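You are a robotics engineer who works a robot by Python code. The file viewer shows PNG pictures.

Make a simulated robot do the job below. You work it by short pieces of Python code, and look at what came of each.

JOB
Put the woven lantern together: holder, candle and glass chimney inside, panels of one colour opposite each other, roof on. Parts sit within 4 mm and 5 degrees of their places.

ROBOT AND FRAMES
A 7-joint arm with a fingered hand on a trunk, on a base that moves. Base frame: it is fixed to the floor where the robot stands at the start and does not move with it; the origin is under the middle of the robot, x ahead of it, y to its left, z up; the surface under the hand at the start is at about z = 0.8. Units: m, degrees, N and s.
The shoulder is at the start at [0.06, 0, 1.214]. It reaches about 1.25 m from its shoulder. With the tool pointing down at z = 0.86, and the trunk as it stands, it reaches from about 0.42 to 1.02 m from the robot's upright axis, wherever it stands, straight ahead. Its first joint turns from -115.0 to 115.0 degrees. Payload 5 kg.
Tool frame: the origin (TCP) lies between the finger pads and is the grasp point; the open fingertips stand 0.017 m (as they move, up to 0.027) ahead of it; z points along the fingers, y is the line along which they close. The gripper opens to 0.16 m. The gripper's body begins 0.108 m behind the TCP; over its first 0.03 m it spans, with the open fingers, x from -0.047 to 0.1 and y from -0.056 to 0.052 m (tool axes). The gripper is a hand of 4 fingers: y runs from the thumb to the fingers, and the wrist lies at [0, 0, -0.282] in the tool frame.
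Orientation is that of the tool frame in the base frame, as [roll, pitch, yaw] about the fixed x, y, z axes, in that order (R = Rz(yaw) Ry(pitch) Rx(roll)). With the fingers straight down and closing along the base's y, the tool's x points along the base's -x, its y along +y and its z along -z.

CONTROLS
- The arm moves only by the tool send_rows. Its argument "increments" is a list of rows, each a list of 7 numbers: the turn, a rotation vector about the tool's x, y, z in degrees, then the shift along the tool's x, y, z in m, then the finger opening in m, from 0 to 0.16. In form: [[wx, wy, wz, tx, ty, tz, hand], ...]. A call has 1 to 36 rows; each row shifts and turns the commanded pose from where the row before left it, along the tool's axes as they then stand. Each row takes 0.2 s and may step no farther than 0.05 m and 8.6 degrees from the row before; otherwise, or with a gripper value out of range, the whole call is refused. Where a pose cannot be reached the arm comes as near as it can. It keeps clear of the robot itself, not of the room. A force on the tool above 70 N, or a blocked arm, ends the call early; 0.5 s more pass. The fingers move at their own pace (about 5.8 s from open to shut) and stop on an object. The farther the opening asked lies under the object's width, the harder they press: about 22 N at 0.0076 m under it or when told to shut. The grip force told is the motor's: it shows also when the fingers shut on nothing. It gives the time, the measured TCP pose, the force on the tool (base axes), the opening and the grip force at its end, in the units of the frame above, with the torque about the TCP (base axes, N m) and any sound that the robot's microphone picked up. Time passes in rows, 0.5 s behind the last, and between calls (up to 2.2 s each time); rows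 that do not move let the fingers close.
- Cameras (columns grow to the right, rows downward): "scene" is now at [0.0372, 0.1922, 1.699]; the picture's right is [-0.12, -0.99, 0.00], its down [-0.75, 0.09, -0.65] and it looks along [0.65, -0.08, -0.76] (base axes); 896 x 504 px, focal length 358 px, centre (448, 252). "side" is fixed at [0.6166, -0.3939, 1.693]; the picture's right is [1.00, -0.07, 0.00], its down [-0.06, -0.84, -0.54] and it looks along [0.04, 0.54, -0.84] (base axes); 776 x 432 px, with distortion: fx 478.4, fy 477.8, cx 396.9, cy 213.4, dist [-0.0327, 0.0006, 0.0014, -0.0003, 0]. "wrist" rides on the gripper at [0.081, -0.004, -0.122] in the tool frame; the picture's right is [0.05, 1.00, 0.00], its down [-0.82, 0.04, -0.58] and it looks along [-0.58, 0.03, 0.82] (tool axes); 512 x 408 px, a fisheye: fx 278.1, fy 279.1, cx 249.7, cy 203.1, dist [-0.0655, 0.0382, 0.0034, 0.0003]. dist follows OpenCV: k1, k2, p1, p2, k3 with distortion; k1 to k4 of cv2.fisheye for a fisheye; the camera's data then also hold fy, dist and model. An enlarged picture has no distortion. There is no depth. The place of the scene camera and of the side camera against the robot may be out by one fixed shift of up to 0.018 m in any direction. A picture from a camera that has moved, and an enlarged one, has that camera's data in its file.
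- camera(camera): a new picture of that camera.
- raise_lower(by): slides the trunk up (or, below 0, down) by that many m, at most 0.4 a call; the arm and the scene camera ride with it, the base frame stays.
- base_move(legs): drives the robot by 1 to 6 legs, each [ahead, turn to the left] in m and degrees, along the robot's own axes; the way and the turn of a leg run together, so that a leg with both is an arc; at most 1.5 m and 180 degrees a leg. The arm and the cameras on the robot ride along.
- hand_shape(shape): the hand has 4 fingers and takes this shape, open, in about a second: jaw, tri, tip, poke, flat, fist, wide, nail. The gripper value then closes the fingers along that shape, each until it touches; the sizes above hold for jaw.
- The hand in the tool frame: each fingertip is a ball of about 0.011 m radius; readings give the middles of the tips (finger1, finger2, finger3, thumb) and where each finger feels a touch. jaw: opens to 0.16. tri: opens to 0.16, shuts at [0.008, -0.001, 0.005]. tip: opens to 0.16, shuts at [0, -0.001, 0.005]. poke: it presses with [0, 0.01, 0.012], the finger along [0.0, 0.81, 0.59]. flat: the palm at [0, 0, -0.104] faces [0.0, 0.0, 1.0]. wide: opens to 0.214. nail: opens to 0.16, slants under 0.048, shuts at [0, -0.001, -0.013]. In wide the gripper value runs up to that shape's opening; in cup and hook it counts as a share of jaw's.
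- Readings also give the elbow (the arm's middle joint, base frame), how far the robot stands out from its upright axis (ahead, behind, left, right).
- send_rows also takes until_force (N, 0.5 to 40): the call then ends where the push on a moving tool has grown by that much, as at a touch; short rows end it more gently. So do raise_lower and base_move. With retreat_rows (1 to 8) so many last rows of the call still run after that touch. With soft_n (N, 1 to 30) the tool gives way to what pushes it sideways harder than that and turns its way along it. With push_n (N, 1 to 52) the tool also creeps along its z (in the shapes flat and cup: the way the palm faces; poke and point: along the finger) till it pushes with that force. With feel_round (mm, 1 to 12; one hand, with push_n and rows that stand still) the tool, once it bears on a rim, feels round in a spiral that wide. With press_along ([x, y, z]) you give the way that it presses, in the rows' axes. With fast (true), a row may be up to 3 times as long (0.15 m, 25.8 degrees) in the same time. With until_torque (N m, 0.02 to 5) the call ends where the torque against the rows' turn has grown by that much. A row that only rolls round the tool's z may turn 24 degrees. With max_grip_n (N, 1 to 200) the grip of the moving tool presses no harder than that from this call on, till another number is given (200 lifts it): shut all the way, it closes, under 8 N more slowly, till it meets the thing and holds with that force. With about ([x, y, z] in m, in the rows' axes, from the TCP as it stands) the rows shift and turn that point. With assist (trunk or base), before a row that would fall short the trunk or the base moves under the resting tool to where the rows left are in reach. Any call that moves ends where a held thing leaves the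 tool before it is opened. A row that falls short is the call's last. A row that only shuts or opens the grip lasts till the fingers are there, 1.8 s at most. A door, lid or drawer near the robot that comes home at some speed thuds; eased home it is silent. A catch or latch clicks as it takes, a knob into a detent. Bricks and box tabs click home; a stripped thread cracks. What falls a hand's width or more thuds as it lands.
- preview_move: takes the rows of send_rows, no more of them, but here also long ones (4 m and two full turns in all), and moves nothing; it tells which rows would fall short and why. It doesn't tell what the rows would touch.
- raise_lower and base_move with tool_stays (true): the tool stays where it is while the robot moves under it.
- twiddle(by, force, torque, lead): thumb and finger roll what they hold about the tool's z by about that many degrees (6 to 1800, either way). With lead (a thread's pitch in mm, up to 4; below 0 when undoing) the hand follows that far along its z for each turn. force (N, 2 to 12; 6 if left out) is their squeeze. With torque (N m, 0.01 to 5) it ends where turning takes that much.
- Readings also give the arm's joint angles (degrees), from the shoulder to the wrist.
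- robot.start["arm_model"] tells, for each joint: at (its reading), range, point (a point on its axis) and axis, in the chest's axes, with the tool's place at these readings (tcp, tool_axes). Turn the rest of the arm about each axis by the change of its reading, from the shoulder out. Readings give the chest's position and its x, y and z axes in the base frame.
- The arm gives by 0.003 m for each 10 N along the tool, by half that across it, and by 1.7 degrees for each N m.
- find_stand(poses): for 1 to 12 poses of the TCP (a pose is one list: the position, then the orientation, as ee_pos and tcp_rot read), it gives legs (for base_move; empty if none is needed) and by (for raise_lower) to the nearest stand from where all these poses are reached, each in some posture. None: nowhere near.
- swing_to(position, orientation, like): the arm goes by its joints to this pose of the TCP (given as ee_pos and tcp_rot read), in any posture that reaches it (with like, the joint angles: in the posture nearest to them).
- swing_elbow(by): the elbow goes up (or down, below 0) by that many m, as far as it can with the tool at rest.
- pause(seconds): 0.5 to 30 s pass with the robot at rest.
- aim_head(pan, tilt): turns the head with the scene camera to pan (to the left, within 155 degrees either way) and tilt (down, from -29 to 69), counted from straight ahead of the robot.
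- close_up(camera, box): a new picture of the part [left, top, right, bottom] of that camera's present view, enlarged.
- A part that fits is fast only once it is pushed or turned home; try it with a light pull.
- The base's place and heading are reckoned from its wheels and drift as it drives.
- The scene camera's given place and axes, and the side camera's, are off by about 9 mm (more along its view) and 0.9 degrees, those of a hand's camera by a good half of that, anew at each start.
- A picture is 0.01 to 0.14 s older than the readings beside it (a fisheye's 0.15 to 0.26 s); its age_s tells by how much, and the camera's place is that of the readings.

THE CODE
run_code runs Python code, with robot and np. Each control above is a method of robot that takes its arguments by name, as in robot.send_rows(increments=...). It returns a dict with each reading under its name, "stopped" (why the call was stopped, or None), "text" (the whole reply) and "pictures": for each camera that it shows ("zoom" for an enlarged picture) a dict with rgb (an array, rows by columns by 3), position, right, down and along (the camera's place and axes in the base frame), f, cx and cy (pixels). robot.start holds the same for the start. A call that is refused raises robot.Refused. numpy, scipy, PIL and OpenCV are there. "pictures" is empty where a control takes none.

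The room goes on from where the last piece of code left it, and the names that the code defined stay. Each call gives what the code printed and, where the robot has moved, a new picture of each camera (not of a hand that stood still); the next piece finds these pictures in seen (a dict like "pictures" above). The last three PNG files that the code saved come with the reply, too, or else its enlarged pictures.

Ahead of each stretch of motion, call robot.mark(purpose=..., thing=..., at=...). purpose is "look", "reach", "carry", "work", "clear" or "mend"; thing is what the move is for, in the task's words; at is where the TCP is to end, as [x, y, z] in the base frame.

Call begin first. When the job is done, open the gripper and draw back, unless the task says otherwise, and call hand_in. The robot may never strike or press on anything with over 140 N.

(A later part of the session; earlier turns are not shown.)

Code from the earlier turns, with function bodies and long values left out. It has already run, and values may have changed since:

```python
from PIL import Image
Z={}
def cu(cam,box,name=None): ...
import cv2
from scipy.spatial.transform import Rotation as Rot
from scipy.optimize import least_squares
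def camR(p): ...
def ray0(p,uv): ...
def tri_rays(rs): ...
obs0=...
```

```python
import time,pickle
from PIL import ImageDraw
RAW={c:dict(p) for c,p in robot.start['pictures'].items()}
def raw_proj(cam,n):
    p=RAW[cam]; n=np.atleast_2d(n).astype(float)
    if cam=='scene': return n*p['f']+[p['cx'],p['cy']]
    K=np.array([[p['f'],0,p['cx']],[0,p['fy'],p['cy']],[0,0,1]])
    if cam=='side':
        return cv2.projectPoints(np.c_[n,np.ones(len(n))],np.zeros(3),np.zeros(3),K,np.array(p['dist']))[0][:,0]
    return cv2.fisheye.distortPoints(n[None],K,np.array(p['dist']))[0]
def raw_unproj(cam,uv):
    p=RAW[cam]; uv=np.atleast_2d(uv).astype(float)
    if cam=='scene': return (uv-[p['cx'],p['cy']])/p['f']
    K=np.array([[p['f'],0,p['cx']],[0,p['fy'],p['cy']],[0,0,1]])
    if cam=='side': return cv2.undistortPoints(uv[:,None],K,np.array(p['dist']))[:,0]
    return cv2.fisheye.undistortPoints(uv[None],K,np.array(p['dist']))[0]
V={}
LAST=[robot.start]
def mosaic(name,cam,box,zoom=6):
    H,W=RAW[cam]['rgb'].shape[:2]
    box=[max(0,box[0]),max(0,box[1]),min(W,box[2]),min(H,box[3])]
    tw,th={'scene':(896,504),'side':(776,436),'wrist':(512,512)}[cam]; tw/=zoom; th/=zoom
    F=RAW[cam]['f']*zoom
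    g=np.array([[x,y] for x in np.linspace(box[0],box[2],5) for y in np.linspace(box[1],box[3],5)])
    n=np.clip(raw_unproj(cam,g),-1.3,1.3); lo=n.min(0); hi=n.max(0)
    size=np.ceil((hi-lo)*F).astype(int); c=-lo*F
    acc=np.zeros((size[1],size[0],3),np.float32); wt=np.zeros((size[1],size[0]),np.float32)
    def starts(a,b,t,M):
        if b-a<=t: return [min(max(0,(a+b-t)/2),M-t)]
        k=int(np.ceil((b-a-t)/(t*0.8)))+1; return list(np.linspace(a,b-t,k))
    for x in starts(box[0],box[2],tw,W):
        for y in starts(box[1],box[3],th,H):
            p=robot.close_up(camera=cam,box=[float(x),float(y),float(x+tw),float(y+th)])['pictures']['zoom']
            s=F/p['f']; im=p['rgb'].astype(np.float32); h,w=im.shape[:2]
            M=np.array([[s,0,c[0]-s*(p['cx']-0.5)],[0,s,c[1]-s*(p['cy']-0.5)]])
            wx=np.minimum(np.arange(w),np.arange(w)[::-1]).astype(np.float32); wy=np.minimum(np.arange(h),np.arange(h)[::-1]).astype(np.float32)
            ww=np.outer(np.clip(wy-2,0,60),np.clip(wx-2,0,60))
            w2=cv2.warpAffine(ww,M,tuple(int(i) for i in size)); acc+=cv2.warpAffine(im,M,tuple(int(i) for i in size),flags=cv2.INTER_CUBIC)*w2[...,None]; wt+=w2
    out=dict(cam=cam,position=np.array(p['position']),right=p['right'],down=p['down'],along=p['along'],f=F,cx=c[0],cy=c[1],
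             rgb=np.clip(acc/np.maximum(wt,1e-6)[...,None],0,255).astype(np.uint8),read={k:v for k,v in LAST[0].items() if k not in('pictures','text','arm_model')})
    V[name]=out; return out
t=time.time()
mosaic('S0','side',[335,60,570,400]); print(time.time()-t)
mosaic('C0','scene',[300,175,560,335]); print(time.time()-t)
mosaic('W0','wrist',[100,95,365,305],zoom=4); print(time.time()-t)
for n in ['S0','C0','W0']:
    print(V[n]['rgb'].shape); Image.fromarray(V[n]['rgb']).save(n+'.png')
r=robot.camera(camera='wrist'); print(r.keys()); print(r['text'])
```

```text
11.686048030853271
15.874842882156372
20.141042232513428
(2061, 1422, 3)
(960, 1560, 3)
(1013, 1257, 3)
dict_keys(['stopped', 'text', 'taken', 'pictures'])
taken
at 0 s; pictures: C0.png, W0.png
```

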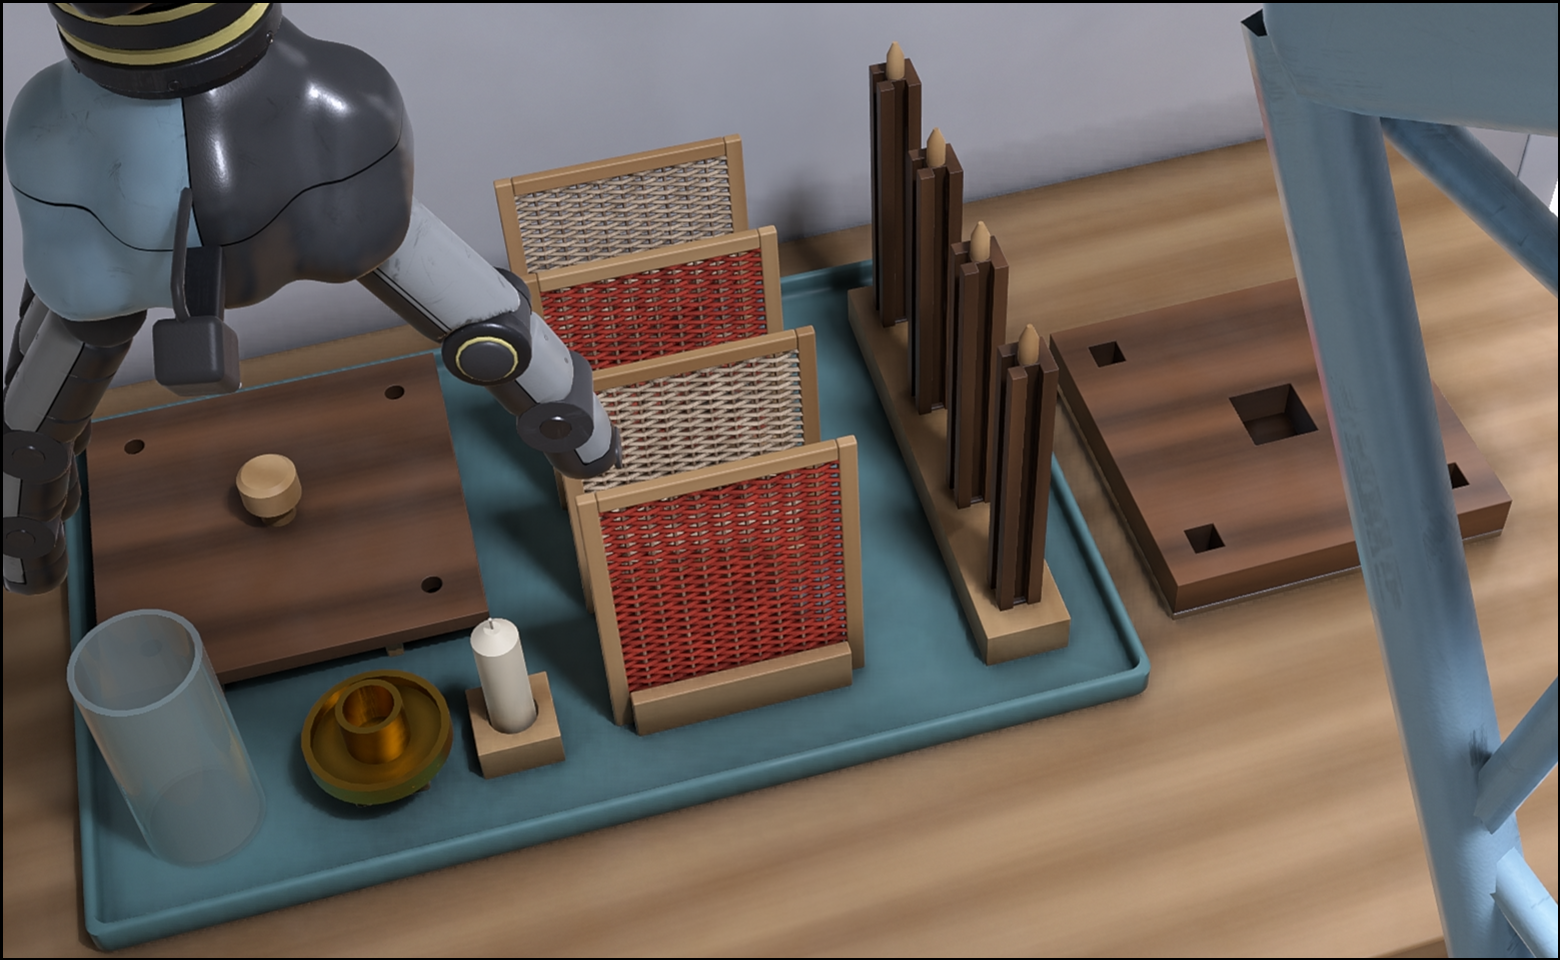

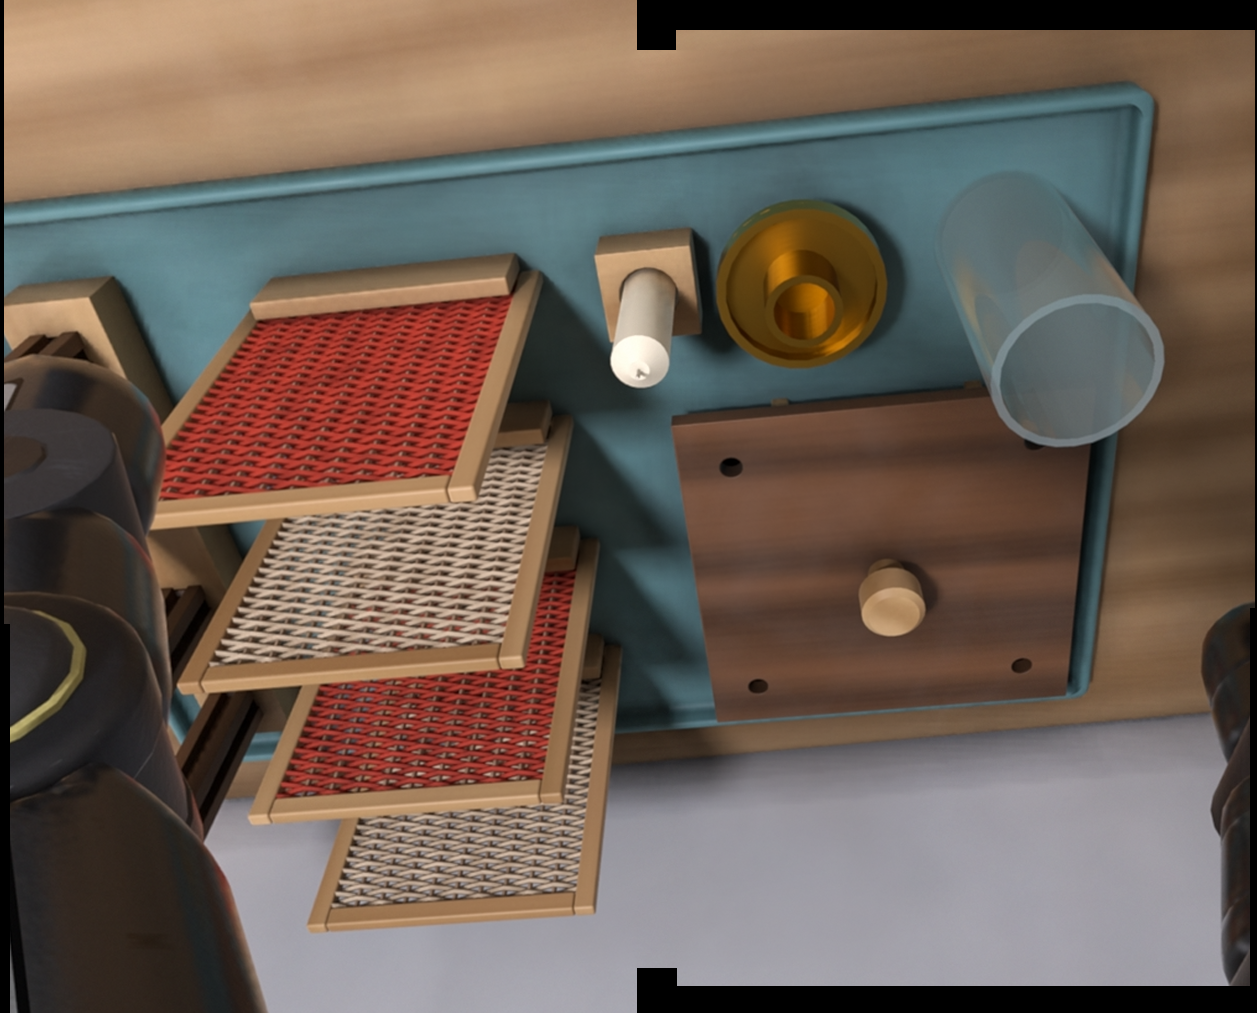

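View /workdir/runs/start0/S0.png

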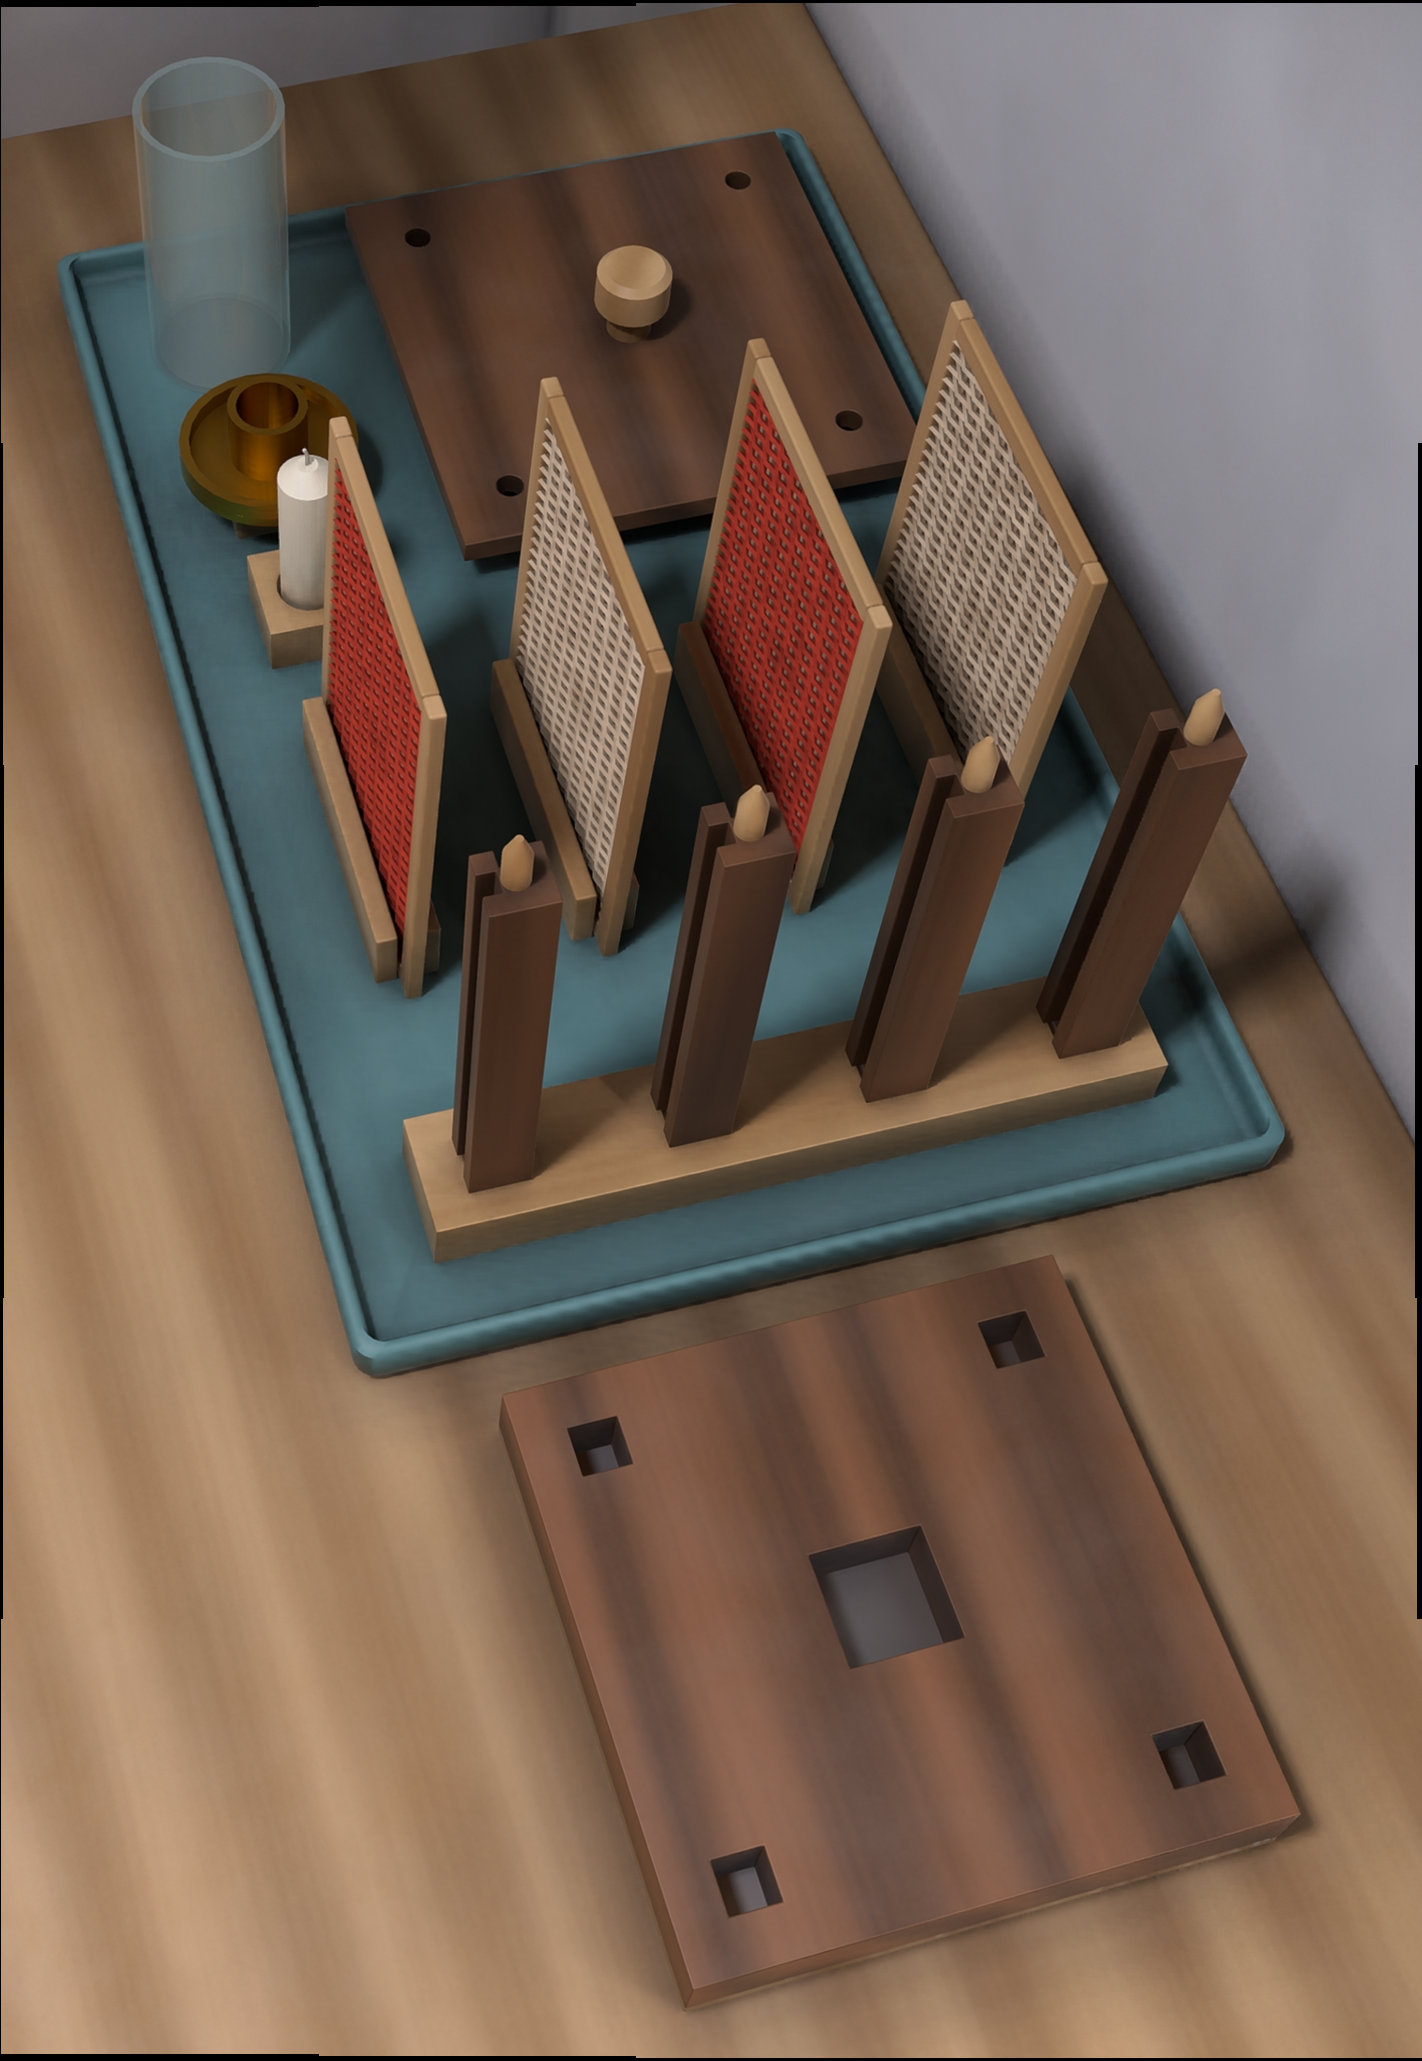

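```python
P={};PR={}
def par(n,v,s=None):
    P[n]=np.atleast_1d(np.array(v,float))
    if s is not None: PR[n]=(P[n].copy(),np.ones_like(P[n])*s)
D=np.pi/180
par('side',np.zeros(6),np.array([.6*D]*3+[.012]*3))
par('scene',np.zeros(6),np.array([.6*D]*3+[.012]*3))
par('wrist',np.zeros(6),np.array([.35*D]*3+[.003,.003,.004]))
par('fs',np.zeros(3),0.003)
def rv(w): return cv2.Rodrigues(np.asarray(w,float))[0]
def Rz(a): c,s=np.cos(a),np.sin(a); return np.array([[c,-s,0],[s,c,0],[0,0,1.]])
def cam(vn):
    v=V[vn]
    if 'R' not in v: v['R']=camR(v)
    c=P[v['cam']]; R=v['R']@rv(c[:3]); o=v['position']+v['R']@c[3:]
    k='d_'+vn
    if k in P: R=rv(P[k][:3])@R; o=o+P[k][3:]
    return o,R,v['f']*(1+P['fs'][['side','scene','wrist'].index(v['cam'])]),np.array([v['cx'],v['cy']])
def proj(vn,X,c=None):
    o,R,f,cc=c or cam(vn); Y=(np.asarray(X,float)-o)@R; return Y[...,:2]/Y[...,2:]*f+cc
def ray(vn,uv):
    o,R,f,cc=cam(vn); d=R@np.r_[(np.array(uv)-cc)/f,1]; return o,d/np.linalg.norm(d)
def onz(vn,uv,z):
    o,d=ray(vn,uv); return o+d*(z-o[2])/d[2]
def tri(*obs):
    X,e=tri_rays([ray(v,uv) for v,uv in obs]); return X,np.array(e)*1000
SG={'nl':(-1,1),'fl':(1,1),'fr':(1,-1),'nr':(-1,-1),'c':(0,0)}
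def pose(n):
    p=P[n]; R=Rz(p[3])
    if len(p)>4: R=rv([p[4],p[5],0])@R
    return p[:3],R
def loc(n,x): t,R=pose(n); return np.asarray(x,float)@R.T+t
par('base',[.793,-.103,.83,10.5*D]); par('base_d',[.095,.069,.008,.0185])
par('roof',[.777,.426,.84,9.6*D]); par('roof_d',[.092,.005,.033,.015])
def base_c(k): return lambda: loc('base',np.r_[np.array(SG[k])*P['base_d'][0],0])
def hole_c(h,k): return lambda: loc('base',np.r_[np.array(SG[h])*P['base_d'][1]+np.array(SG[k])*P['base_d'][3 if h=='c' else 2],0])
def roof_h(k): return lambda: loc('roof',np.r_[np.array(SG[k])*P['base_d'][1],0])
def roof_c(k): return lambda: loc('roof',np.r_[np.array(SG[k])*P['roof_d'][0],0])
PO=[]
def ob(v,f,uv,s=1.0,tag=''): PO.append((v,f,np.array(uv,float),s,tag))
def free(n,*o,s=1.2):
    if 'X'+n not in P: par('X'+n,tri(*o)[0])
    for v,uv in o: ob(v,(lambda n=n:P['X'+n]),uv,s,n)
K4=['nl','fl','fr','nr']
for k,uv in zip(K4,[(503,1394),(1053,1255),(1300,1813),(693,1989)]): ob('S0',base_c(k),uv,tag='base'+k)
for h,uvs in {'nl':[(567,1428),(618,1416),(633,1464),(583,1477)],'fl':[(978,1323),(1026,1310),(1045,1357),(997,1369)],'fr':[(1152,1735),(1203,1720),(1226,1775),(1174,1790)],'nr':[(710,1860),(765,1845),(783,1902),(729,1917)],'c':[(808,1555),(921,1525),(965,1638),(850,1669)]}.items():
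    for k,uv in zip(K4,uvs): ob('S0',hole_c(h,k),uv,tag='hole'+h+k)
for k,uv in zip(K4,[(417.5,237.5),(738,180.5),(849,420.5),(510,485.5)]): ob('S0',roof_h(k),uv,.7,'roofh'+k)
for k,uv in {'nl':(345,207),'fl':(775,131),'nr':(464,545)}.items(): ob('S0',roof_c(k),uv,1.5,'roofc'+k)
for k,uv in {'fl':(1050,334),'nl':(1177,586),'nr':(1511,500)}.items(): ob('C0',base_c(k),uv,tag='base'+k)
for h,uvs in {'fl':[(1098,367),(1089,346),(1116,341),(1126,361)],'nl':[(1196,553),(1185,528),(1214,523),(1225,546)],'c':[(1254,445),(1229,397),(1291,383),(1318,430)]}.items():
    for k,uv in zip(K4,uvs): ob('C0',hole_c(h,k),uv,tag='hole'+h+k)
for k,uv in {'fl':(134.5,446.5),'fr':(394.5,392),'nr':(431.5,584.5)}.items(): ob('C0',roof_h(k),uv,.7,'roofh'+k)
for k,uv in {'fr':(437,354),'nr':(487,611)}.items(): ob('C0',roof_c(k),uv,1.5,'roofc'+k)
for k,uv in {'nr':(731,467),'fr':(758,686),'fl':(1021,665.5)}.items(): ob('W0',roof_h(k),uv,.7,'roofh'+k)
for k,uv in {'nr':(672,427),'fr':(718,722),'fl':(1066,695)}.items(): ob('W0',roof_c(k),uv,1.5,'roofc'+k)
for v,uv in [('S0',(634.5,272)),('C0',(267.5,476)),('W0',(893,611))]: ob(v,lambda:loc('roof',[0,0,P['roof_d'][2]]),uv,1.5,'knob')
free('chim',('S0',(209,109)),('C0',(136,662)),('W0',(1077,372)),s=3)
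free('tube',('S0',(267,405)),('C0',(369,704)),('W0',(805,309)))
free('wick',('S0',(305,450)),('C0',(491,620)),('W0',(638,374)),s=2)
for i,(a,b) in enumerate(zip([(519,838),(757,788),(988,740),(1217,692)],[(1030,326),(981,223),(936,130),(895,44)])): free('pin%d'%(i+1),('S0',a),('C0',b))
free('p1l',('S0',(340,426)),('C0',(587,499)),('W0',(462,493)))
free('p1r',('S0',(433,705)),('C0',(846,440)))
free('p2l',('S0',(551,386)),('W0',(511,661)))
free('p2r',('S0',(658,660)),('C0',(805,330)),('W0',(190,688)))
free('p3l',('S0',(758,348)),('W0',(551,798)))
free('p3r',('S0',(877,615)),('C0',(767,230)),('W0',(260,819)))
free('p4l',('S0',(961,309)),('C0',(503,182)),('W0',(584,910)))
free('p4r',('S0',(1093,573)),('C0',(732,138)),('W0',(318,927)))
free('rack_nl',('S0',(402,1122)),('C0',(986,631)),('W0',(90,296)))
free('rack_nr',('S0',(436,1232)),('C0',(1069,612)))
free('rackb_nr',('S0',(437,1262)),('C0',(1068,644)))
free('cb_nl',('S0',(248,556)),('C0',(479,749)),('W0',(694,247)))
free('cb_nr',('S0',(270,629)),('C0',(561,731)),('W0',(595,255)))
free('cbb_nr',('S0',(272,667)),('C0',(564,761)),('W0',(599,236)))
free('cb_fl',('C0',(466,690)),('W0',(701,333)))
EO={}
EXTRA=[lambda:[(P['Xpin%d'%i][2]-P['Xpin1'][2])/.0004 for i in (2,3,4)],lambda:[(P['Xrackb_nr'][2]-P['Xcbb_nr'][2])/.0004]]
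def solve(names=None,po=None,eo=None,extra=None,verbose=True):
    names=list(P) if names is None else names
    po=PO if po is None else po; eo=list(EO.values()) if eo is None else eo; extra=EXTRA if extra is None else extra
    idx=np.cumsum([0]+[len(P[n]) for n in names])
    vs=set(o[0] for o in po)|set(e['v'] for e in eo)
    def res(x):
        for i,n in enumerate(names): P[n]=x[idx[i]:idx[i+1]].copy()
        C={v:cam(v) for v in vs}
        r=[(proj(v,f(),C[v])-uv)/s for v,f,uv,s,_ in po]
        r=[np.sign(a)*np.sqrt(8*(np.sqrt(1+a*a/4)-1)) for a in ([np.concatenate(r)] if r else [])]
        for e in eo:
            a=((proj(e['v'],e['f'](e['t']),C[e['v']])-e['q'])*e['n']).sum(1)/e['s']
            r.append(np.sign(a)*np.sqrt(np.log1p(a*a/2)*2)*e['w'])
        r+=[(P[n]-PR[n][0])/PR[n][1] for n in names if n in PR]
        r+=[np.atleast_1d(f()) for f in extra]
        return np.concatenate(r)
    x0=np.concatenate([P[n] for n in names])
    def jac(x):
        r0=res(x); J=np.empty((len(r0),len(x)))
        for i in range(len(x)):
            y=x.copy(); y[i]+=1e-6; J[:,i]=(res(y)-r0)/1e-6
        return J
    s=least_squares(res,x0,jac=jac,x_scale=1e-3,max_nfev=30,ftol=1e-6); res(s.x)
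    sd=np.sqrt(np.diag(np.linalg.pinv(s.jac.T@s.jac)))
    global SD
    SD={n:sd[idx[i]:idx[i+1]] for i,n in enumerate(names)}
    if verbose: print('cost',round(s.cost,1),'n',len(s.fun))
solve()
for n in P: print(n,P[n],SD[n])
for v,f,uv,s,tag in PO:
    e=proj(v,f())-uv
    if np.abs(e).max()>1.5: print(v,tag,e)
```

```text
cost 58.7 n 257
side [-0.002   0.0122  0.0085  0.      0.0056  0.0042] [0.0016 0.003  0.0039 0.0054 0.0056 0.0087]
scene [ 0.0118 -0.0007  0.0055 -0.0071  0.0077 -0.0041] [0.0019 0.0034 0.0036 0.0041 0.0035 0.0076]
wrist [ 0.0003  0.0056 -0.0051 -0.0003  0.0008 -0.0001] [0.0024 0.0033 0.0039 0.0029 0.0028 0.0038]
fs [ 0.0013  0.0007 -0.0006] [0.0025 0.0029 0.0029]
base [ 0.807  -0.1045  0.8204  0.1816] [0.0059 0.0058 0.0074 0.0046]
base_d [0.0959 0.0708 0.0085 0.0189] [0.0012 0.0009 0.0001 0.0003]
roof [0.7986 0.4366 0.8238 0.1651] [0.0057 0.0039 0.0074 0.0046]
roof_d [  0.0959 139.8395   0.0304  22.8051] [0.0012 0.     0.0007 0.    ]
Xchim [0.6318 0.4673 0.9233] [0.0044 0.004  0.0066]
Xtube [0.6463 0.3784 0.853 ] [0.0043 0.0034 0.0071]
Xwick [0.6568 0.3147 0.896 ] [0.0044 0.0032 0.0067]
Xpin1 [0.701  0.0583 1.0141] [0.0048 0.0042 0.0055]
Xpin2 [0.771  0.0699 1.0142] [0.0054 0.0042 0.0055]
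Xpin3 [0.8406 0.0816 1.0141] [0.0061 0.0043 0.0055]
Xpin4 [0.9112 0.0933 1.014 ] [0.0068 0.0043 0.0055]
Xp1l [0.6661 0.2622 0.9655] [0.0044 0.0031 0.0059]
Xp1r [0.6859 0.1434 0.9658] [0.0046 0.0036 0.0059]
Xp2l [0.7387 0.2743 0.9658] [0.0051 0.0032 0.0059]
Xp2r [0.7588 0.1553 0.966 ] [0.0053 0.0036 0.0059]
Xp3l [0.8116 0.2864 0.9657] [0.0058 0.0034 0.0059]
Xp3r [0.8313 0.1677 0.9659] [0.006  0.0037 0.0059]
Xp4l [0.8844 0.2988 0.9657] [0.0065 0.0036 0.0059]
Xp4r [0.9045 0.1799 0.9651] [0.0067 0.0038 0.006 ]
Xrack_nl [0.6724 0.0755 0.8213] [0.0046 0.0041 0.0074]
Xrack_nr [0.6797 0.0312 0.8248] [0.0047 0.0045 0.0074]
Xrackb_nr [0.6803 0.0319 0.799 ] [0.0047 0.0044 0.0077]
Xcb_nl [0.6356 0.3315 0.8198] [0.0042 0.0032 0.0075]
Xcb_nr [0.6409 0.2914 0.8229] [0.0043 0.0032 0.0074]
Xcbb_nr [0.641  0.2918 0.7989] [0.0043 0.0032 0.0077]
Xcb_fl [0.6752 0.3377 0.8182] [0.0049 0.0033 0.0081]
C0 holenlfl [-1.9773  1.4039]
C0 roofcfr [-3.9159 -1.7095]
W0 roofcnr [-0.4011 -1.5607]
W0 wick [0.3589 1.5054]
S0 rack_nl [ 1.2155 -1.5503]
C0 rack_nl [1.665  7.6384]
S0 rack_nr [ 1.1549 -1.6299]
C0 rack_nr [3.0431 2.6273]
C0 cb_nl [-1.0231  3.8012]
W0 cb_nl [-3.008   0.1343]
C0 cbb_nr [ 0.9247 -1.9322]
at 0 s; pictures: none, as the robot has not moved
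```

```python
from scipy.ndimage import map_coordinates,gaussian_filter1d
PO[:]=[o for o in PO if not (o[4] in('rack_nl','rack_nr','cb_nl','cb_fl','chim','tube') or (o[0]=='C0' and o[4]=='roofcfr'))]
for k in ['Xrack_nl','Xrack_nr','Xcb_nl','Xcb_fl','Xchim','Xtube']: P.pop(k)
par('roof_d',[.0959,.0055,.0304,.016],.005)
def search(e,w=4,thr=2.0):
    v=e['v']; t=e['t0']; p=proj(v,e['f'](t)); d=proj(v,e['f'](t+1e-4))-p; d/=np.linalg.norm(d,axis=1)[:,None]; n=np.c_[-d[:,1],d[:,0]]
    s=np.arange(-w-3,w+3.01,.25); im=V[v]['rgb']
    G=p[:,None,None]+s[None,:,None,None]*n[:,None,None]+np.arange(-2,3)[None,None,:,None]*d[:,None,None]
    I=np.stack([map_coordinates(im[...,c],[G[...,1],G[...,0]],order=1,output=np.float32) for c in range(3)],-1)
    ok=(I.sum(-1)>0).all((1,2)); I=I.mean(2)
    g=np.linalg.norm(gaussian_filter1d(I,3,axis=1,order=1),axis=-1)*4
    pk=np.zeros_like(g,bool); pk[:,1:-1]=(g[:,1:-1]>g[:,:-2])&(g[:,1:-1]>=g[:,2:]); pk&=np.abs(s)<=w
    sc=g*pk*np.exp(-.5*(s/(w*.8))**2); j=np.clip(sc.argmax(1),1,len(s)-2); i=np.arange(len(t))
    a,b,c=g[i,j-1],g[i,j],g[i,j+1]; off=s[j]+.25*.5*(a-c)/np.minimum(a-2*b+c,-1e-9)
    ok&=(b>thr)&(sc.max(1)>0)
    e['t']=t[ok]; e['q']=(p+off[:,None]*n)[ok]; e['n']=n[ok]; e['w']=np.sqrt(min(1,e['k']/max(1,len(t))))
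    return e
def mk(v,f,rng=((0,1),),w=4,s=.5,k=4,step=4,thr=2.0):
    ts=[]
    for a,b in rng:
        L=np.linalg.norm(np.diff(proj(v,f(np.linspace(a,b,20))),axis=0),axis=1).sum()
        ts.append(np.linspace(a,b,int(np.clip(L/step,3,60))))
    return search(dict(v=v,f=f,t0=np.concatenate(ts),s=s,k=k),w,thr)
def line(A,B): return lambda t: A()[None]+t[:,None]*(B()-A())[None]
def circ(n,r,z,xy=lambda:(0,0)): return lambda t: loc(n,np.c_[xy()[0]+r()*np.cos(2*np.pi*t),xy()[1]+r()*np.sin(2*np.pi*t),z()+0*t])
def d_(n,i,m=1): return lambda:P[n][i]*m
def sil(n,v,r,z0,z1,sg):
    def f(t):
        tt,R=pose(n); o=(cam(v)[0]-tt)@R; a=np.arctan2(o[1],o[0])+sg*np.arccos(r()/np.hypot(o[0],o[1]))
        return loc(n,np.c_[r()*np.cos(a)+0*t,r()*np.sin(a)+0*t,z0()+t*(z1()-z0())])
    return f
zero=lambda:0.
def show(v,X,size,fn=None,eo=None,curves=(),pts=(),out=700,grid=True,asp=1.0):
    X=np.asarray(X,float)
    if len(X)==3:
        o,R,f,cc=cam(v); c=proj(v,X); h=size/2*f/((X-o)@R[:,2])
    else: c=X;h=size/2
    s=out/(2*h); W=int(out*asp); x0=c-[h*asp,h]
    im=cv2.warpAffine(V[v]['rgb'],np.array([[s,0,-s*x0[0]],[0,s,-s*x0[1]]]),(W,out),flags=cv2.INTER_CUBIC if s>1 else cv2.INTER_LINEAR)
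    im=(255*(im/255.)**.75).astype(np.uint8)
    T=lambda p:tuple(int(round(a*16)) for a in np.clip((np.asarray(p)-x0)*s,-1e4,1e4))
    for e in (eo or []):
        if e['v']!=v: continue
        for p in proj(v,e['f'](e['t0'])): cv2.circle(im,T(p),14,(0,255,0),-1,cv2.LINE_AA,4)
        for p in e['q']: cv2.circle(im,T(p),10,(255,0,255),-1,cv2.LINE_AA,4)
    for cv in curves:
        pp=proj(v,cv)
        for a,b in zip(pp[:-1],pp[1:]): cv2.line(im,T(a),T(b),(0,255,0),1,cv2.LINE_AA,4)
    for p in pts: cv2.circle(im,T(proj(v,p)),30,(255,255,0),-1,cv2.LINE_AA,4)
    if grid:
        st=[a for a in (10,20,50,100,200,500) if a*s>=55][0]
        for x in np.arange(np.ceil(x0[0]/st)*st,x0[0]+W/s,st):
            u=int(round((x-x0[0])*s)); cv2.line(im,(u,0),(u,8),(255,255,0),1); cv2.putText(im,'%d'%x,(u+2,18),0,.38,(255,255,0),1,cv2.LINE_AA)
        for y in np.arange(np.ceil(x0[1]/st)*st,x0[1]+out/s,st):
            u=int(round((y-x0[1])*s)); cv2.line(im,(0,u),(8,u),(255,255,0),1); cv2.putText(im,'%d'%y,(10,u+4),0,.38,(255,255,0),1,cv2.LINE_AA)
    SH.append((v,x0,s,W))
    if fn: sv(fn,im)
    return im
SH=[];SHF={}
def sv(fn,*ims):
    Image.fromarray(np.concatenate(ims,1)).save(fn+'.png'); SHF[fn]=SH[-len(ims):]
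def px(fn,x,y):
    for v,x0,s,W in SHF[fn]:
        if x<W: return v,x0+np.array([x,y])/s
        x-=W
# models
par('holder',[.6463,.3784,.853,9.5*D]); par('holder_d',[.0155,.0118,.036,.032,-.020,-.034,-.027],.005) # tube ro,ri, rim ro,ri, z rim, z dish bottom, z floor
par('chim',[.6318,.4673,.9233,0]); par('chim_d',[.029,.026,-.124],.005)
def holder_edges(v,n='holder',rng=((0,1),),rng2=None,w=5):
    return {(v,n,i):mk(v,circ(n,d_('holder_d',i),zero if i<2 else d_('holder_d',4)),rng if i<2 else (rng2 or rng),w=w,k=10) for i in range(4)}
def chim_edges(v,n='chim',rng=((0,1),),w=3):
    return {(v,n,i):mk(v,circ(n,d_('chim_d',i),zero),rng,w=w,k=10) for i in range(2)}
def hole_edges(v,hs,w=3):
    return {(v,'hole',h,i):mk(v,line(hole_c(h,K4[i]),hole_c(h,K4[(i+1)%4])),((.15,.85),),w=w,k=2,step=2) for h in hs for i in range(4)}
def base_edges(v,rn,w=3): return {(v,'base',i):mk(v,line(base_c(K4[i]),base_c(K4[(i+1)%4])),r,w=w) for i,r in rn.items()}
def roofh_edges(v,hs,n='roof',w=3): return {(v,n,'h',h):mk(v,circ(n,d_('roof_d',1),zero,lambda h=h:np.array(SG[h])*P['base_d'][1]),w=w,k=6,step=2) for h in hs}
def roof_edges(v,rn,n='roof',w=3):
    c=lambda k:(lambda: loc(n,np.r_[np.array(SG[k])*P['roof_d'][0],0]))
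    return {(v,n,i):mk(v,line(c(K4[i]),c(K4[(i+1)%4])),r,w=w) for i,r in rn.items()}
A=((.04,.96),)
EO.update(hole_edges('S0',K4+['c'])); EO.update(hole_edges('C0',['fl','nl','c']))
EO.update(base_edges('S0',{0:A,1:A,2:A,3:A})); EO.update(base_edges('C0',{0:((.04,.85),),1:((.04,.7),),3:((.04,.45),)}))
EO.update(roofh_edges('S0',K4)); EO.update(roofh_edges('C0',['fl','fr','nr'])); EO.update(roofh_edges('W0',['fl','fr','nr']))
EO.update(roof_edges('S0',{1:((.04,.7),),3:((.1,.9),)})); EO.update(roof_edges('C0',{2:A,3:((.04,.6),)})); EO.update(roof_edges('W0',{2:A,0:((.3,.95),),3:((.04,.65),)}))
for v in ['S0','C0','W0']:
    EO.update(holder_edges(v,rng2=((.33,.68),) if v=='S0' else None)); EO.update(chim_edges(v))
t=time.time()
for it in range(2):
    solve()
    for e in EO.values(): search(e,3)
solve(); print(time.time()-t)
for n in P:
    if n[0]!='X': print(n,P[n],SD[n])
sv('a',*[show(v,P['holder'][:3]-[0,0,.02],.1,eo=EO.values(),out=450) for v in ['S0','C0','W0']])
sv('b',*[show(v,P['chim'][:3],.085,eo=EO.values(),out=350) for v in ['S0','C0','W0']])
```

```text
cost 94.9 n 2869
cost 80.9 n 2868
cost 81.5 n 2869
13.097877979278564
side [-0.0017  0.0121  0.008   0.0063  0.0098 -0.0008] [0.0008 0.0025 0.0038 0.0051 0.0053 0.0083]
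scene [ 0.0106 -0.0023  0.0059 -0.0047  0.0046 -0.0043] [0.0007 0.003  0.0034 0.0038 0.003  0.0072]
wrist [-0.0025  0.0051 -0.0051  0.0011  0.0017  0.0022] [0.0008 0.0028 0.0037 0.0029 0.0028 0.0037]
fs [-0.0003 -0.001   0.0006] [0.0017 0.0024 0.0022]
base [ 0.815  -0.1081  0.8138  0.1822] [0.0056 0.0056 0.0069 0.0045]
base_d [0.0971 0.0716 0.0086 0.0191] [0.0011 0.0008 0.0001 0.0002]
roof [0.8061 0.4389 0.8179 0.166 ] [0.0053 0.0037 0.0069 0.0045]
roof_d [0.0972 0.0054 0.0307 0.016 ] [0.0011 0.0001 0.0007 0.005 ]
holder [ 0.6524  0.38    0.8472 -0.4301] [0.004  0.0032 0.0066 0.4675]
holder_d [ 0.0162  0.0126  0.0364  0.0323 -0.0195 -0.034  -0.027 ] [0.0015 0.0012 0.0034 0.003  0.0002 0.005  0.005 ]
chim [ 0.6371  0.4695  0.9194 -0.0599] [0.004  0.0036 0.0059 4.6478]
chim_d [ 0.0297  0.0264 -0.124 ] [0.0037 0.0033 0.005 ]
at 0 s; pictures: a.png, b.png
```

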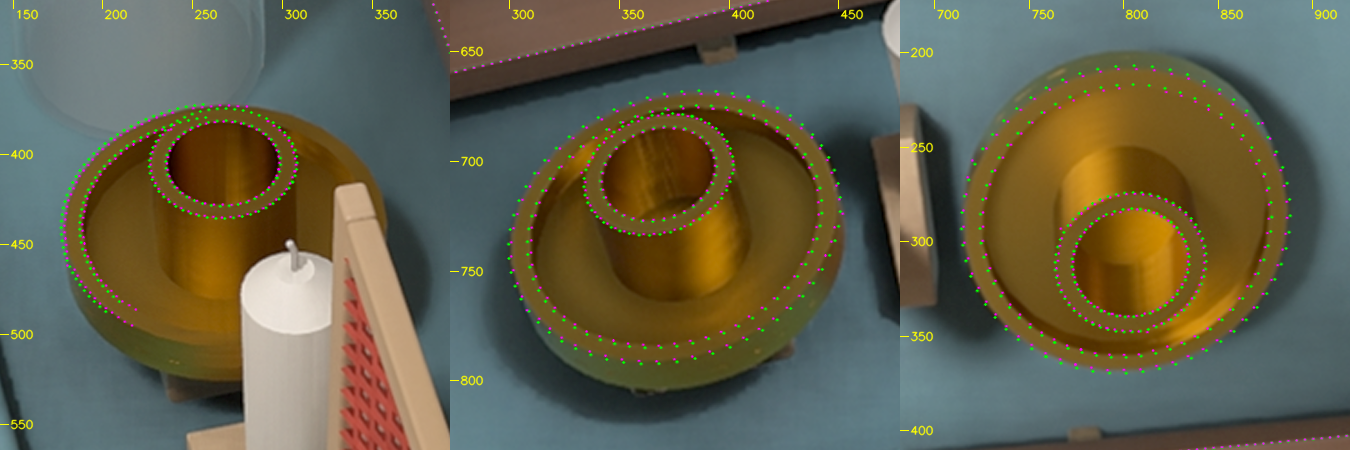

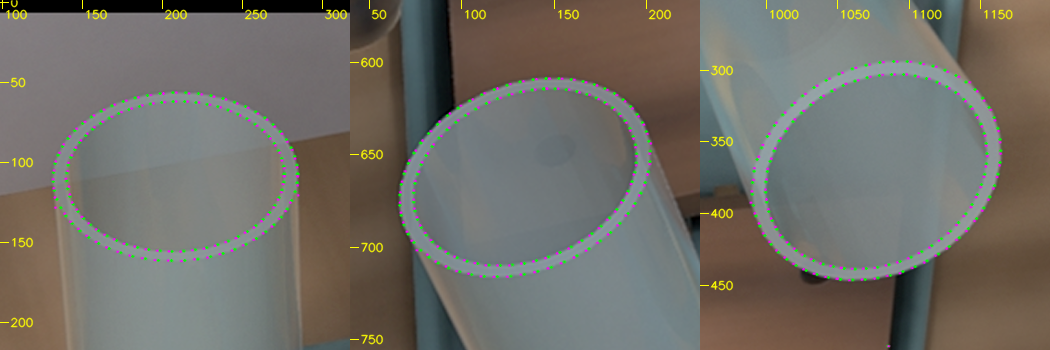

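```python
def circ(n,r,z,xy=None):
    def f(t):
        a=2*np.pi*t-P[n][3]; c=xy() if xy else (0,0)
        return loc(n,np.c_[c[0]+r()*np.cos(a),c[1]+r()*np.sin(a),z()+0*t])
    return f
par('holder',np.r_[P['holder'][:3],9.5*D],[1,1,1,.02]); par('chim',np.r_[P['chim'][:3],0],[1,1,1,.01])
for v in ['S0','C0','W0']:
    EO.update(holder_edges(v,rng2=((.33,.68),) if v=='S0' else None,w=3)); EO.update(chim_edges(v))
solve(); print(P['holder'],P['holder_d'],P['chim'],P['chim_d'])
R0=np.diag([-1.,1,-1])
def Rt(psi): return Rz(psi*D)@R0
def meas(r=None):
    r=r or LAST[0]; return np.array(r['ee_pos']),Rot.from_euler('xyz',r['tcp_rot'],degrees=True).as_matrix()
CMD={'p':meas()[0],'R':meas()[1],'g':.16}
print(robot.preview_move(increments=[[0,0,80,-.1,.04,.15,.06]]))
print(robot.preview_move(increments=[[0,0,80,-.9,.0,.15,.06]]))
```

```text
cost 79.7 n 2888
[0.6524 0.3799 0.8472 0.1658] [ 0.0158  0.0123  0.0357  0.0317 -0.0195 -0.034  -0.027 ] [0.6371 0.4695 0.9193 0.    ] [ 0.0297  0.0264 -0.124 ]
{'stopped': None, 'text': 'every row is in reach\nfingertips at the last pose, as now bent (base frame): [[0.724, 0.424, 0.986], [0.73, 0.395, 0.986], [0.735, 0.365, 0.986], [0.55, 0.363, 0.989]]', 'every row is in reach': '', 'fingertips at the last pose, as now bent (base frame)': [[0.724, 0.424, 0.986], [0.73, 0.395, 0.986], [0.735, 0.365, 0.986], [0.55, 0.363, 0.989]], 'pictures': {}}
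{'stopped': None, 'text': 'would fall short: row 1 (row 1: the arm is stretched; short by 0.496 m and 43.0 degrees; no clear posture reaches the last pose from here; it does with the base 0.6 m ahead and 0.0 to the left; with assist the robot looks for a place from which the rows are in reach)\nfingertips at the last pose, as now bent (base frame): [[1.524, 0.384, 0.986], [1.53, 0.355, 0.986], [1.535, 0.325, 0.986], [1.35, 0.323, 0.989]]', 'would fall short': 'row 1 (row 1: the arm is stretched; short by 0.496 m and 43.0 degrees; no clear posture reaches the last pose from here; it does with the base 0.6 m ahead and 0.0 to the left; with assist the robot looks for a place from which the rows are in reach)', 'fingertips at the last pose, as now bent (base frame)': [[1.524, 0.384, 0.986], [1.53, 0.355, 0.986], [1.535, 0.325, 0.986], [1.35, 0.323, 0.989]], 'pictures': {}}
at 0 s; pictures: scene, wrist, side
```

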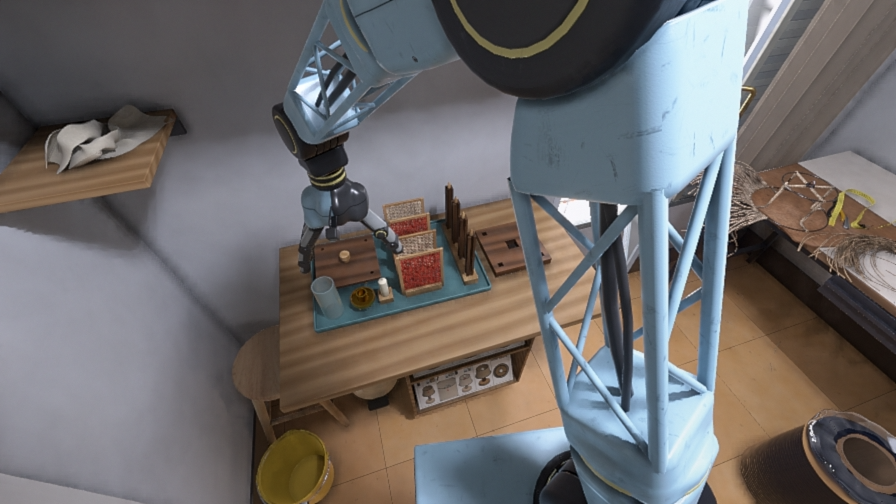

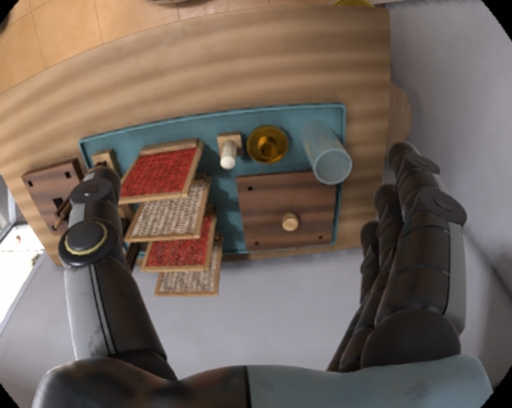

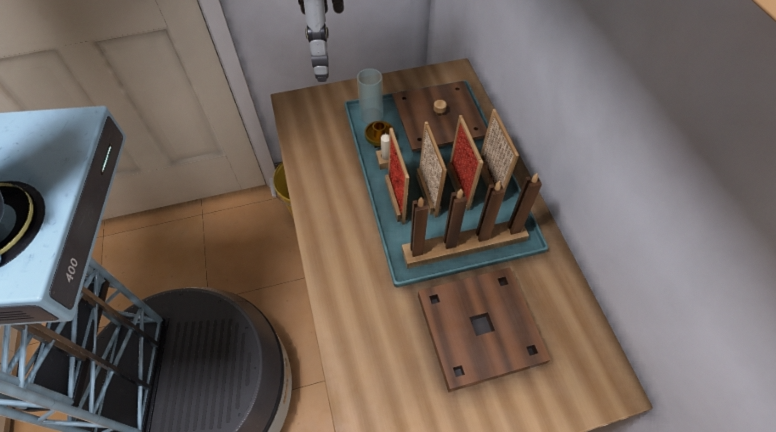

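```python
LOG=[]
def brief(r):
    print('t',r['time'],'pos',r['ee_pos'],'rot',r['tcp_rot'],'F',r['contact_force'],'T',r['wrist_torque'],'open',r['opening'],'grip',r['grip_force'],'stopped',r['stopped'])
    print('  tips',r['fingertips'],'q',r['joint angles'],'chest',r['chest position'])
    known=set(robot.start)
    ex={k:v for k,v in r.items() if k not in known}
    if ex: print('  ',ex)
def blend(pts,rad):
    pts=[np.array(p,float) for p in pts]; out=[pts[0]]
    for i in range(1,len(pts)-1):
        a,b,c=pts[i-1],pts[i],pts[i+1]; la,lc=np.linalg.norm(a-b),np.linalg.norm(c-b); r=rad[i-1] if np.ndim(rad) else rad
        A=b+(a-b)/la*min(r,la*(1 if i==1 else .5)); C=b+(c-b)/lc*min(r,lc*(1 if i==len(pts)-2 else .5))
        out+=[(1-t)**2*A+2*t*(1-t)*b+t*t*C for t in np.linspace(0,1,15)]
    out.append(pts[-1]); return np.array(out)
def plan(pts,R=None,g=None,v=.18,rad=.05,turn=(0,1),n=None,yaw=None,gat=0.):
    path=blend([CMD['p']]+list(pts),rad); s=np.r_[0,np.cumsum(np.linalg.norm(np.diff(path,axis=0),axis=1))]; L=s[-1]
    Ra=CMD['R']; Rb=Ra if R is None else R
    y=0 if yaw is None else yaw*D
    w=Rot.from_matrix(Rb@(Rz(y)@Ra).T).as_rotvec()
    g=CMD['g'] if g is None else g
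    for N in range(n or 1,37):
        t=np.linspace(0,1,201); vel=np.sin(np.pi/2*np.clip(np.minimum(t,1-t)/.22,0,1)); u=np.cumsum(vel); u=np.interp(np.linspace(0,1,N+1),t,(u-u[0])/(u[-1]-u[0]))
        ps=np.stack([np.interp(u*L,s,path[:,i]) for i in range(3)],1)
        fr=np.clip((u-turn[0])/(turn[1]-turn[0]),0,1); Rs=[rv(w*f)@Rz(y*f)@Ra for f in fr]
        rows=[list(Rot.from_matrix(Rs[i].T@Rs[i+1]).as_rotvec()/D)+list(Rs[i].T@(ps[i+1]-ps[i]))+[g if u[i+1]>=gat else CMD['g']] for i in range(N)]
        a=np.array(rows)
        if np.linalg.norm(a[:,:3],axis=1).max()<8.5 and np.linalg.norm(a[:,3:6],axis=1).max()<=min(.049,v*.2)+1e-9: break
    else: raise ValueError('too long')
    return [[float(x) for x in r] for r in rows],ps,Rs,g
def send(rows,**kw):
    r=robot.send_rows(increments=rows,**kw); LAST[0]=r; LOG.append({k:v for k,v in r.items() if k!='pictures'}); brief(r); return r
def go(pts,R=None,g=None,kw=None,still=0,**k):
    rows,ps,Rs,g=plan(pts,R,g,**k)
    r=send(rows+[[0]*6+[g]]*still,**(kw or {})); CMD.update(p=ps[-1],R=Rs[-1],g=g)
    p,Rm=meas(); print('  rows',len(rows),'meas-cmd mm',(p-CMD['p'])*1000,'deg',Rot.from_matrix(Rm@CMD['R'].T).as_rotvec()/D); return r
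def mark(pu,th,at): robot.mark(purpose=pu,thing=th,at=[round(float(a),4) for a in at])
mark('reach','holder',[.650,.379,.85])
r=go([[.650,.379,.995]],Rt(-80.5),.056,v=.08)
print(r['text'])
```

```text
t 3.3 pos [0.6494, 0.3814, 0.9963] rot [179.8, 0.1, 99.3] F [0.5, 0.7, -0.4] T [-0.01, 0.0, -0.01] open 0.0559 grip 0.0 stopped None
  tips [[0.0307, 0.0383, 0.0055], [0.0008, 0.0376, 0.0065], [-0.0302, 0.0378, 0.0054], [-0.0004, -0.041, 0.0041]] q [-43.0, 39.7, -14.3, 96.6, 12.6, 45.2, 13.7] chest [0.0005, 0.0005, 1.2141]
   {"joints allow a turn about the tool's z of": [190.0, -240.0]}
  rows 14 meas-cmd mm [-0.6  2.4  1.3] deg [-0.066  -0.2136 -0.1998]
time: 3.3
ee_pos: [0.6494, 0.3814, 0.9963]
tcp_rot: [179.8, 0.1, 99.3]
contact_force: [0.5, 0.7, -0.4]
wrist_torque: [-0.01, 0.0, -0.01]
opening: 0.0559
grip_force: 0.0
shape: jaw
fingertips: [[0.0307, 0.0383, 0.0055], [0.0008, 0.0376, 0.0065], [-0.0302, 0.0378, 0.0054], [-0.0004, -0.041, 0.0041]]
joint angles: [-43.0, 39.7, -14.3, 96.6, 12.6, 45.2, 13.7]
elbow: [0.3258, 0.2298, 1.5701]
joints allow a turn about the tool's z of: [190.0, -240.0]
trunk travel left (down, up): [-0.569, 0.421]
robot x, y, heading: [-0.0009, -0.0006, 0.0]
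stands out: [0.738, 0.31, 0.486, 0.35]
chest position: [0.0005, 0.0005, 1.2141]
chest axes: [[1.0, 0.0, -0.0001], [0.0, 1.0, -0.0005], [0.0001, 0.0005, 1.0]]
head pan, tilt: [-6.7, 49.3]
at 3 s; pictures: scene, wrist, side
```

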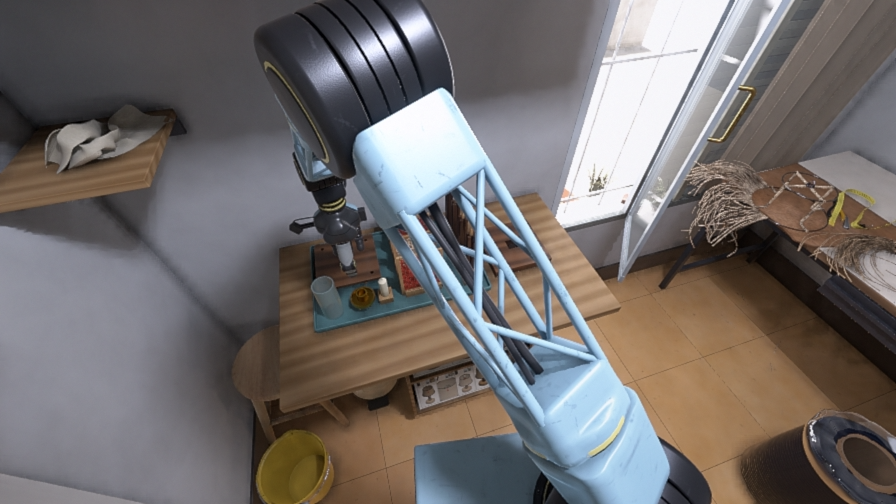

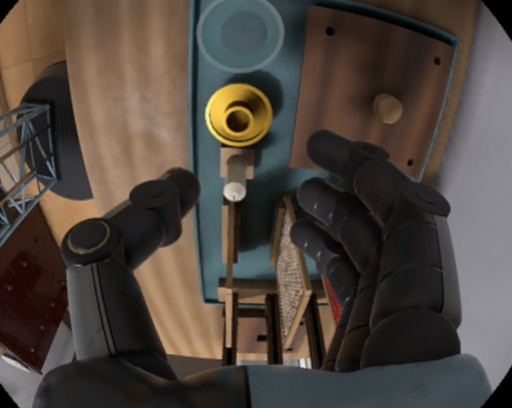

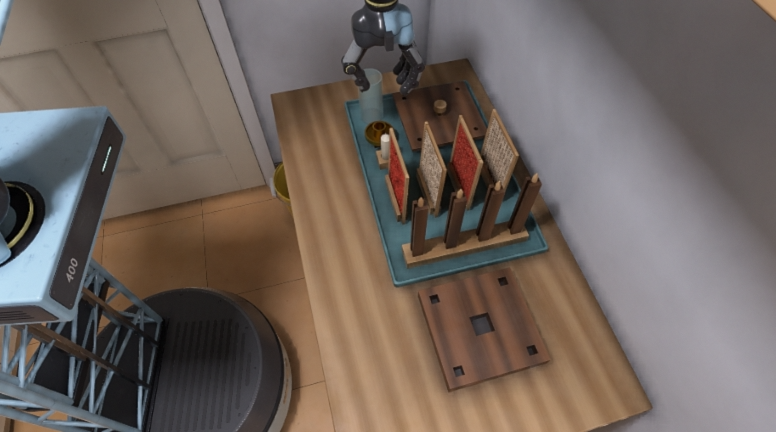

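```python
mosaic('W1','wrist',[150,0,460,370],zoom=4)
mosaic('S1','side',[320,0,449,120])
mosaic('C1','scene',[275,195,424,320])
def cam_in_tool(vn):
    v=V[vn]; p,R=meas(v['read']); return R.T@(v['position']-p), Rot.from_matrix(R.T@camR(v)).as_rotvec()/D
print(cam_in_tool('W0'),cam_in_tool('W1'))
print(V['C1']['position'],V['C1']['along'],V['C0']['position'],V['C0']['along'])
def tips(r=None):
    r=r or LAST[0]; p,R=meas(r); return np.array(r['fingertips'])@R.T+p
tt=np.linspace(0,1,40)
cv=[e['f'](tt) for e in EO.values() if e['v']=='S0']
h,w=V['W1']['rgb'].shape[:2]; print(w,h)
show('W1',[w/2,h/2],h,'a',curves=cv,pts=[P[k] for k in P if k[0]=='X']+list(tips()),out=1100,asp=w/h)
sv('b',show('S1',meas()[0]+[0,0,.05],.2,pts=tips(),out=600),show('C1',meas()[0]+[0,0.02,.06],.22,pts=tips(),out=600))
```

```text
(array([ 0.0811, -0.0022, -0.1235]), array([-28.0195, -26.8113,  84.0257])) (array([ 0.0791, -0.0046, -0.1213]), array([-28.2109, -26.7663,  83.9875]))
[0.0373 0.1927 1.6984] [ 0.6482 -0.076  -0.7577] [0.0372 0.1922 1.699 ] [ 0.6482 -0.0758 -0.7577]
1987 2457
at 3 s; pictures: a.png, b.png
```

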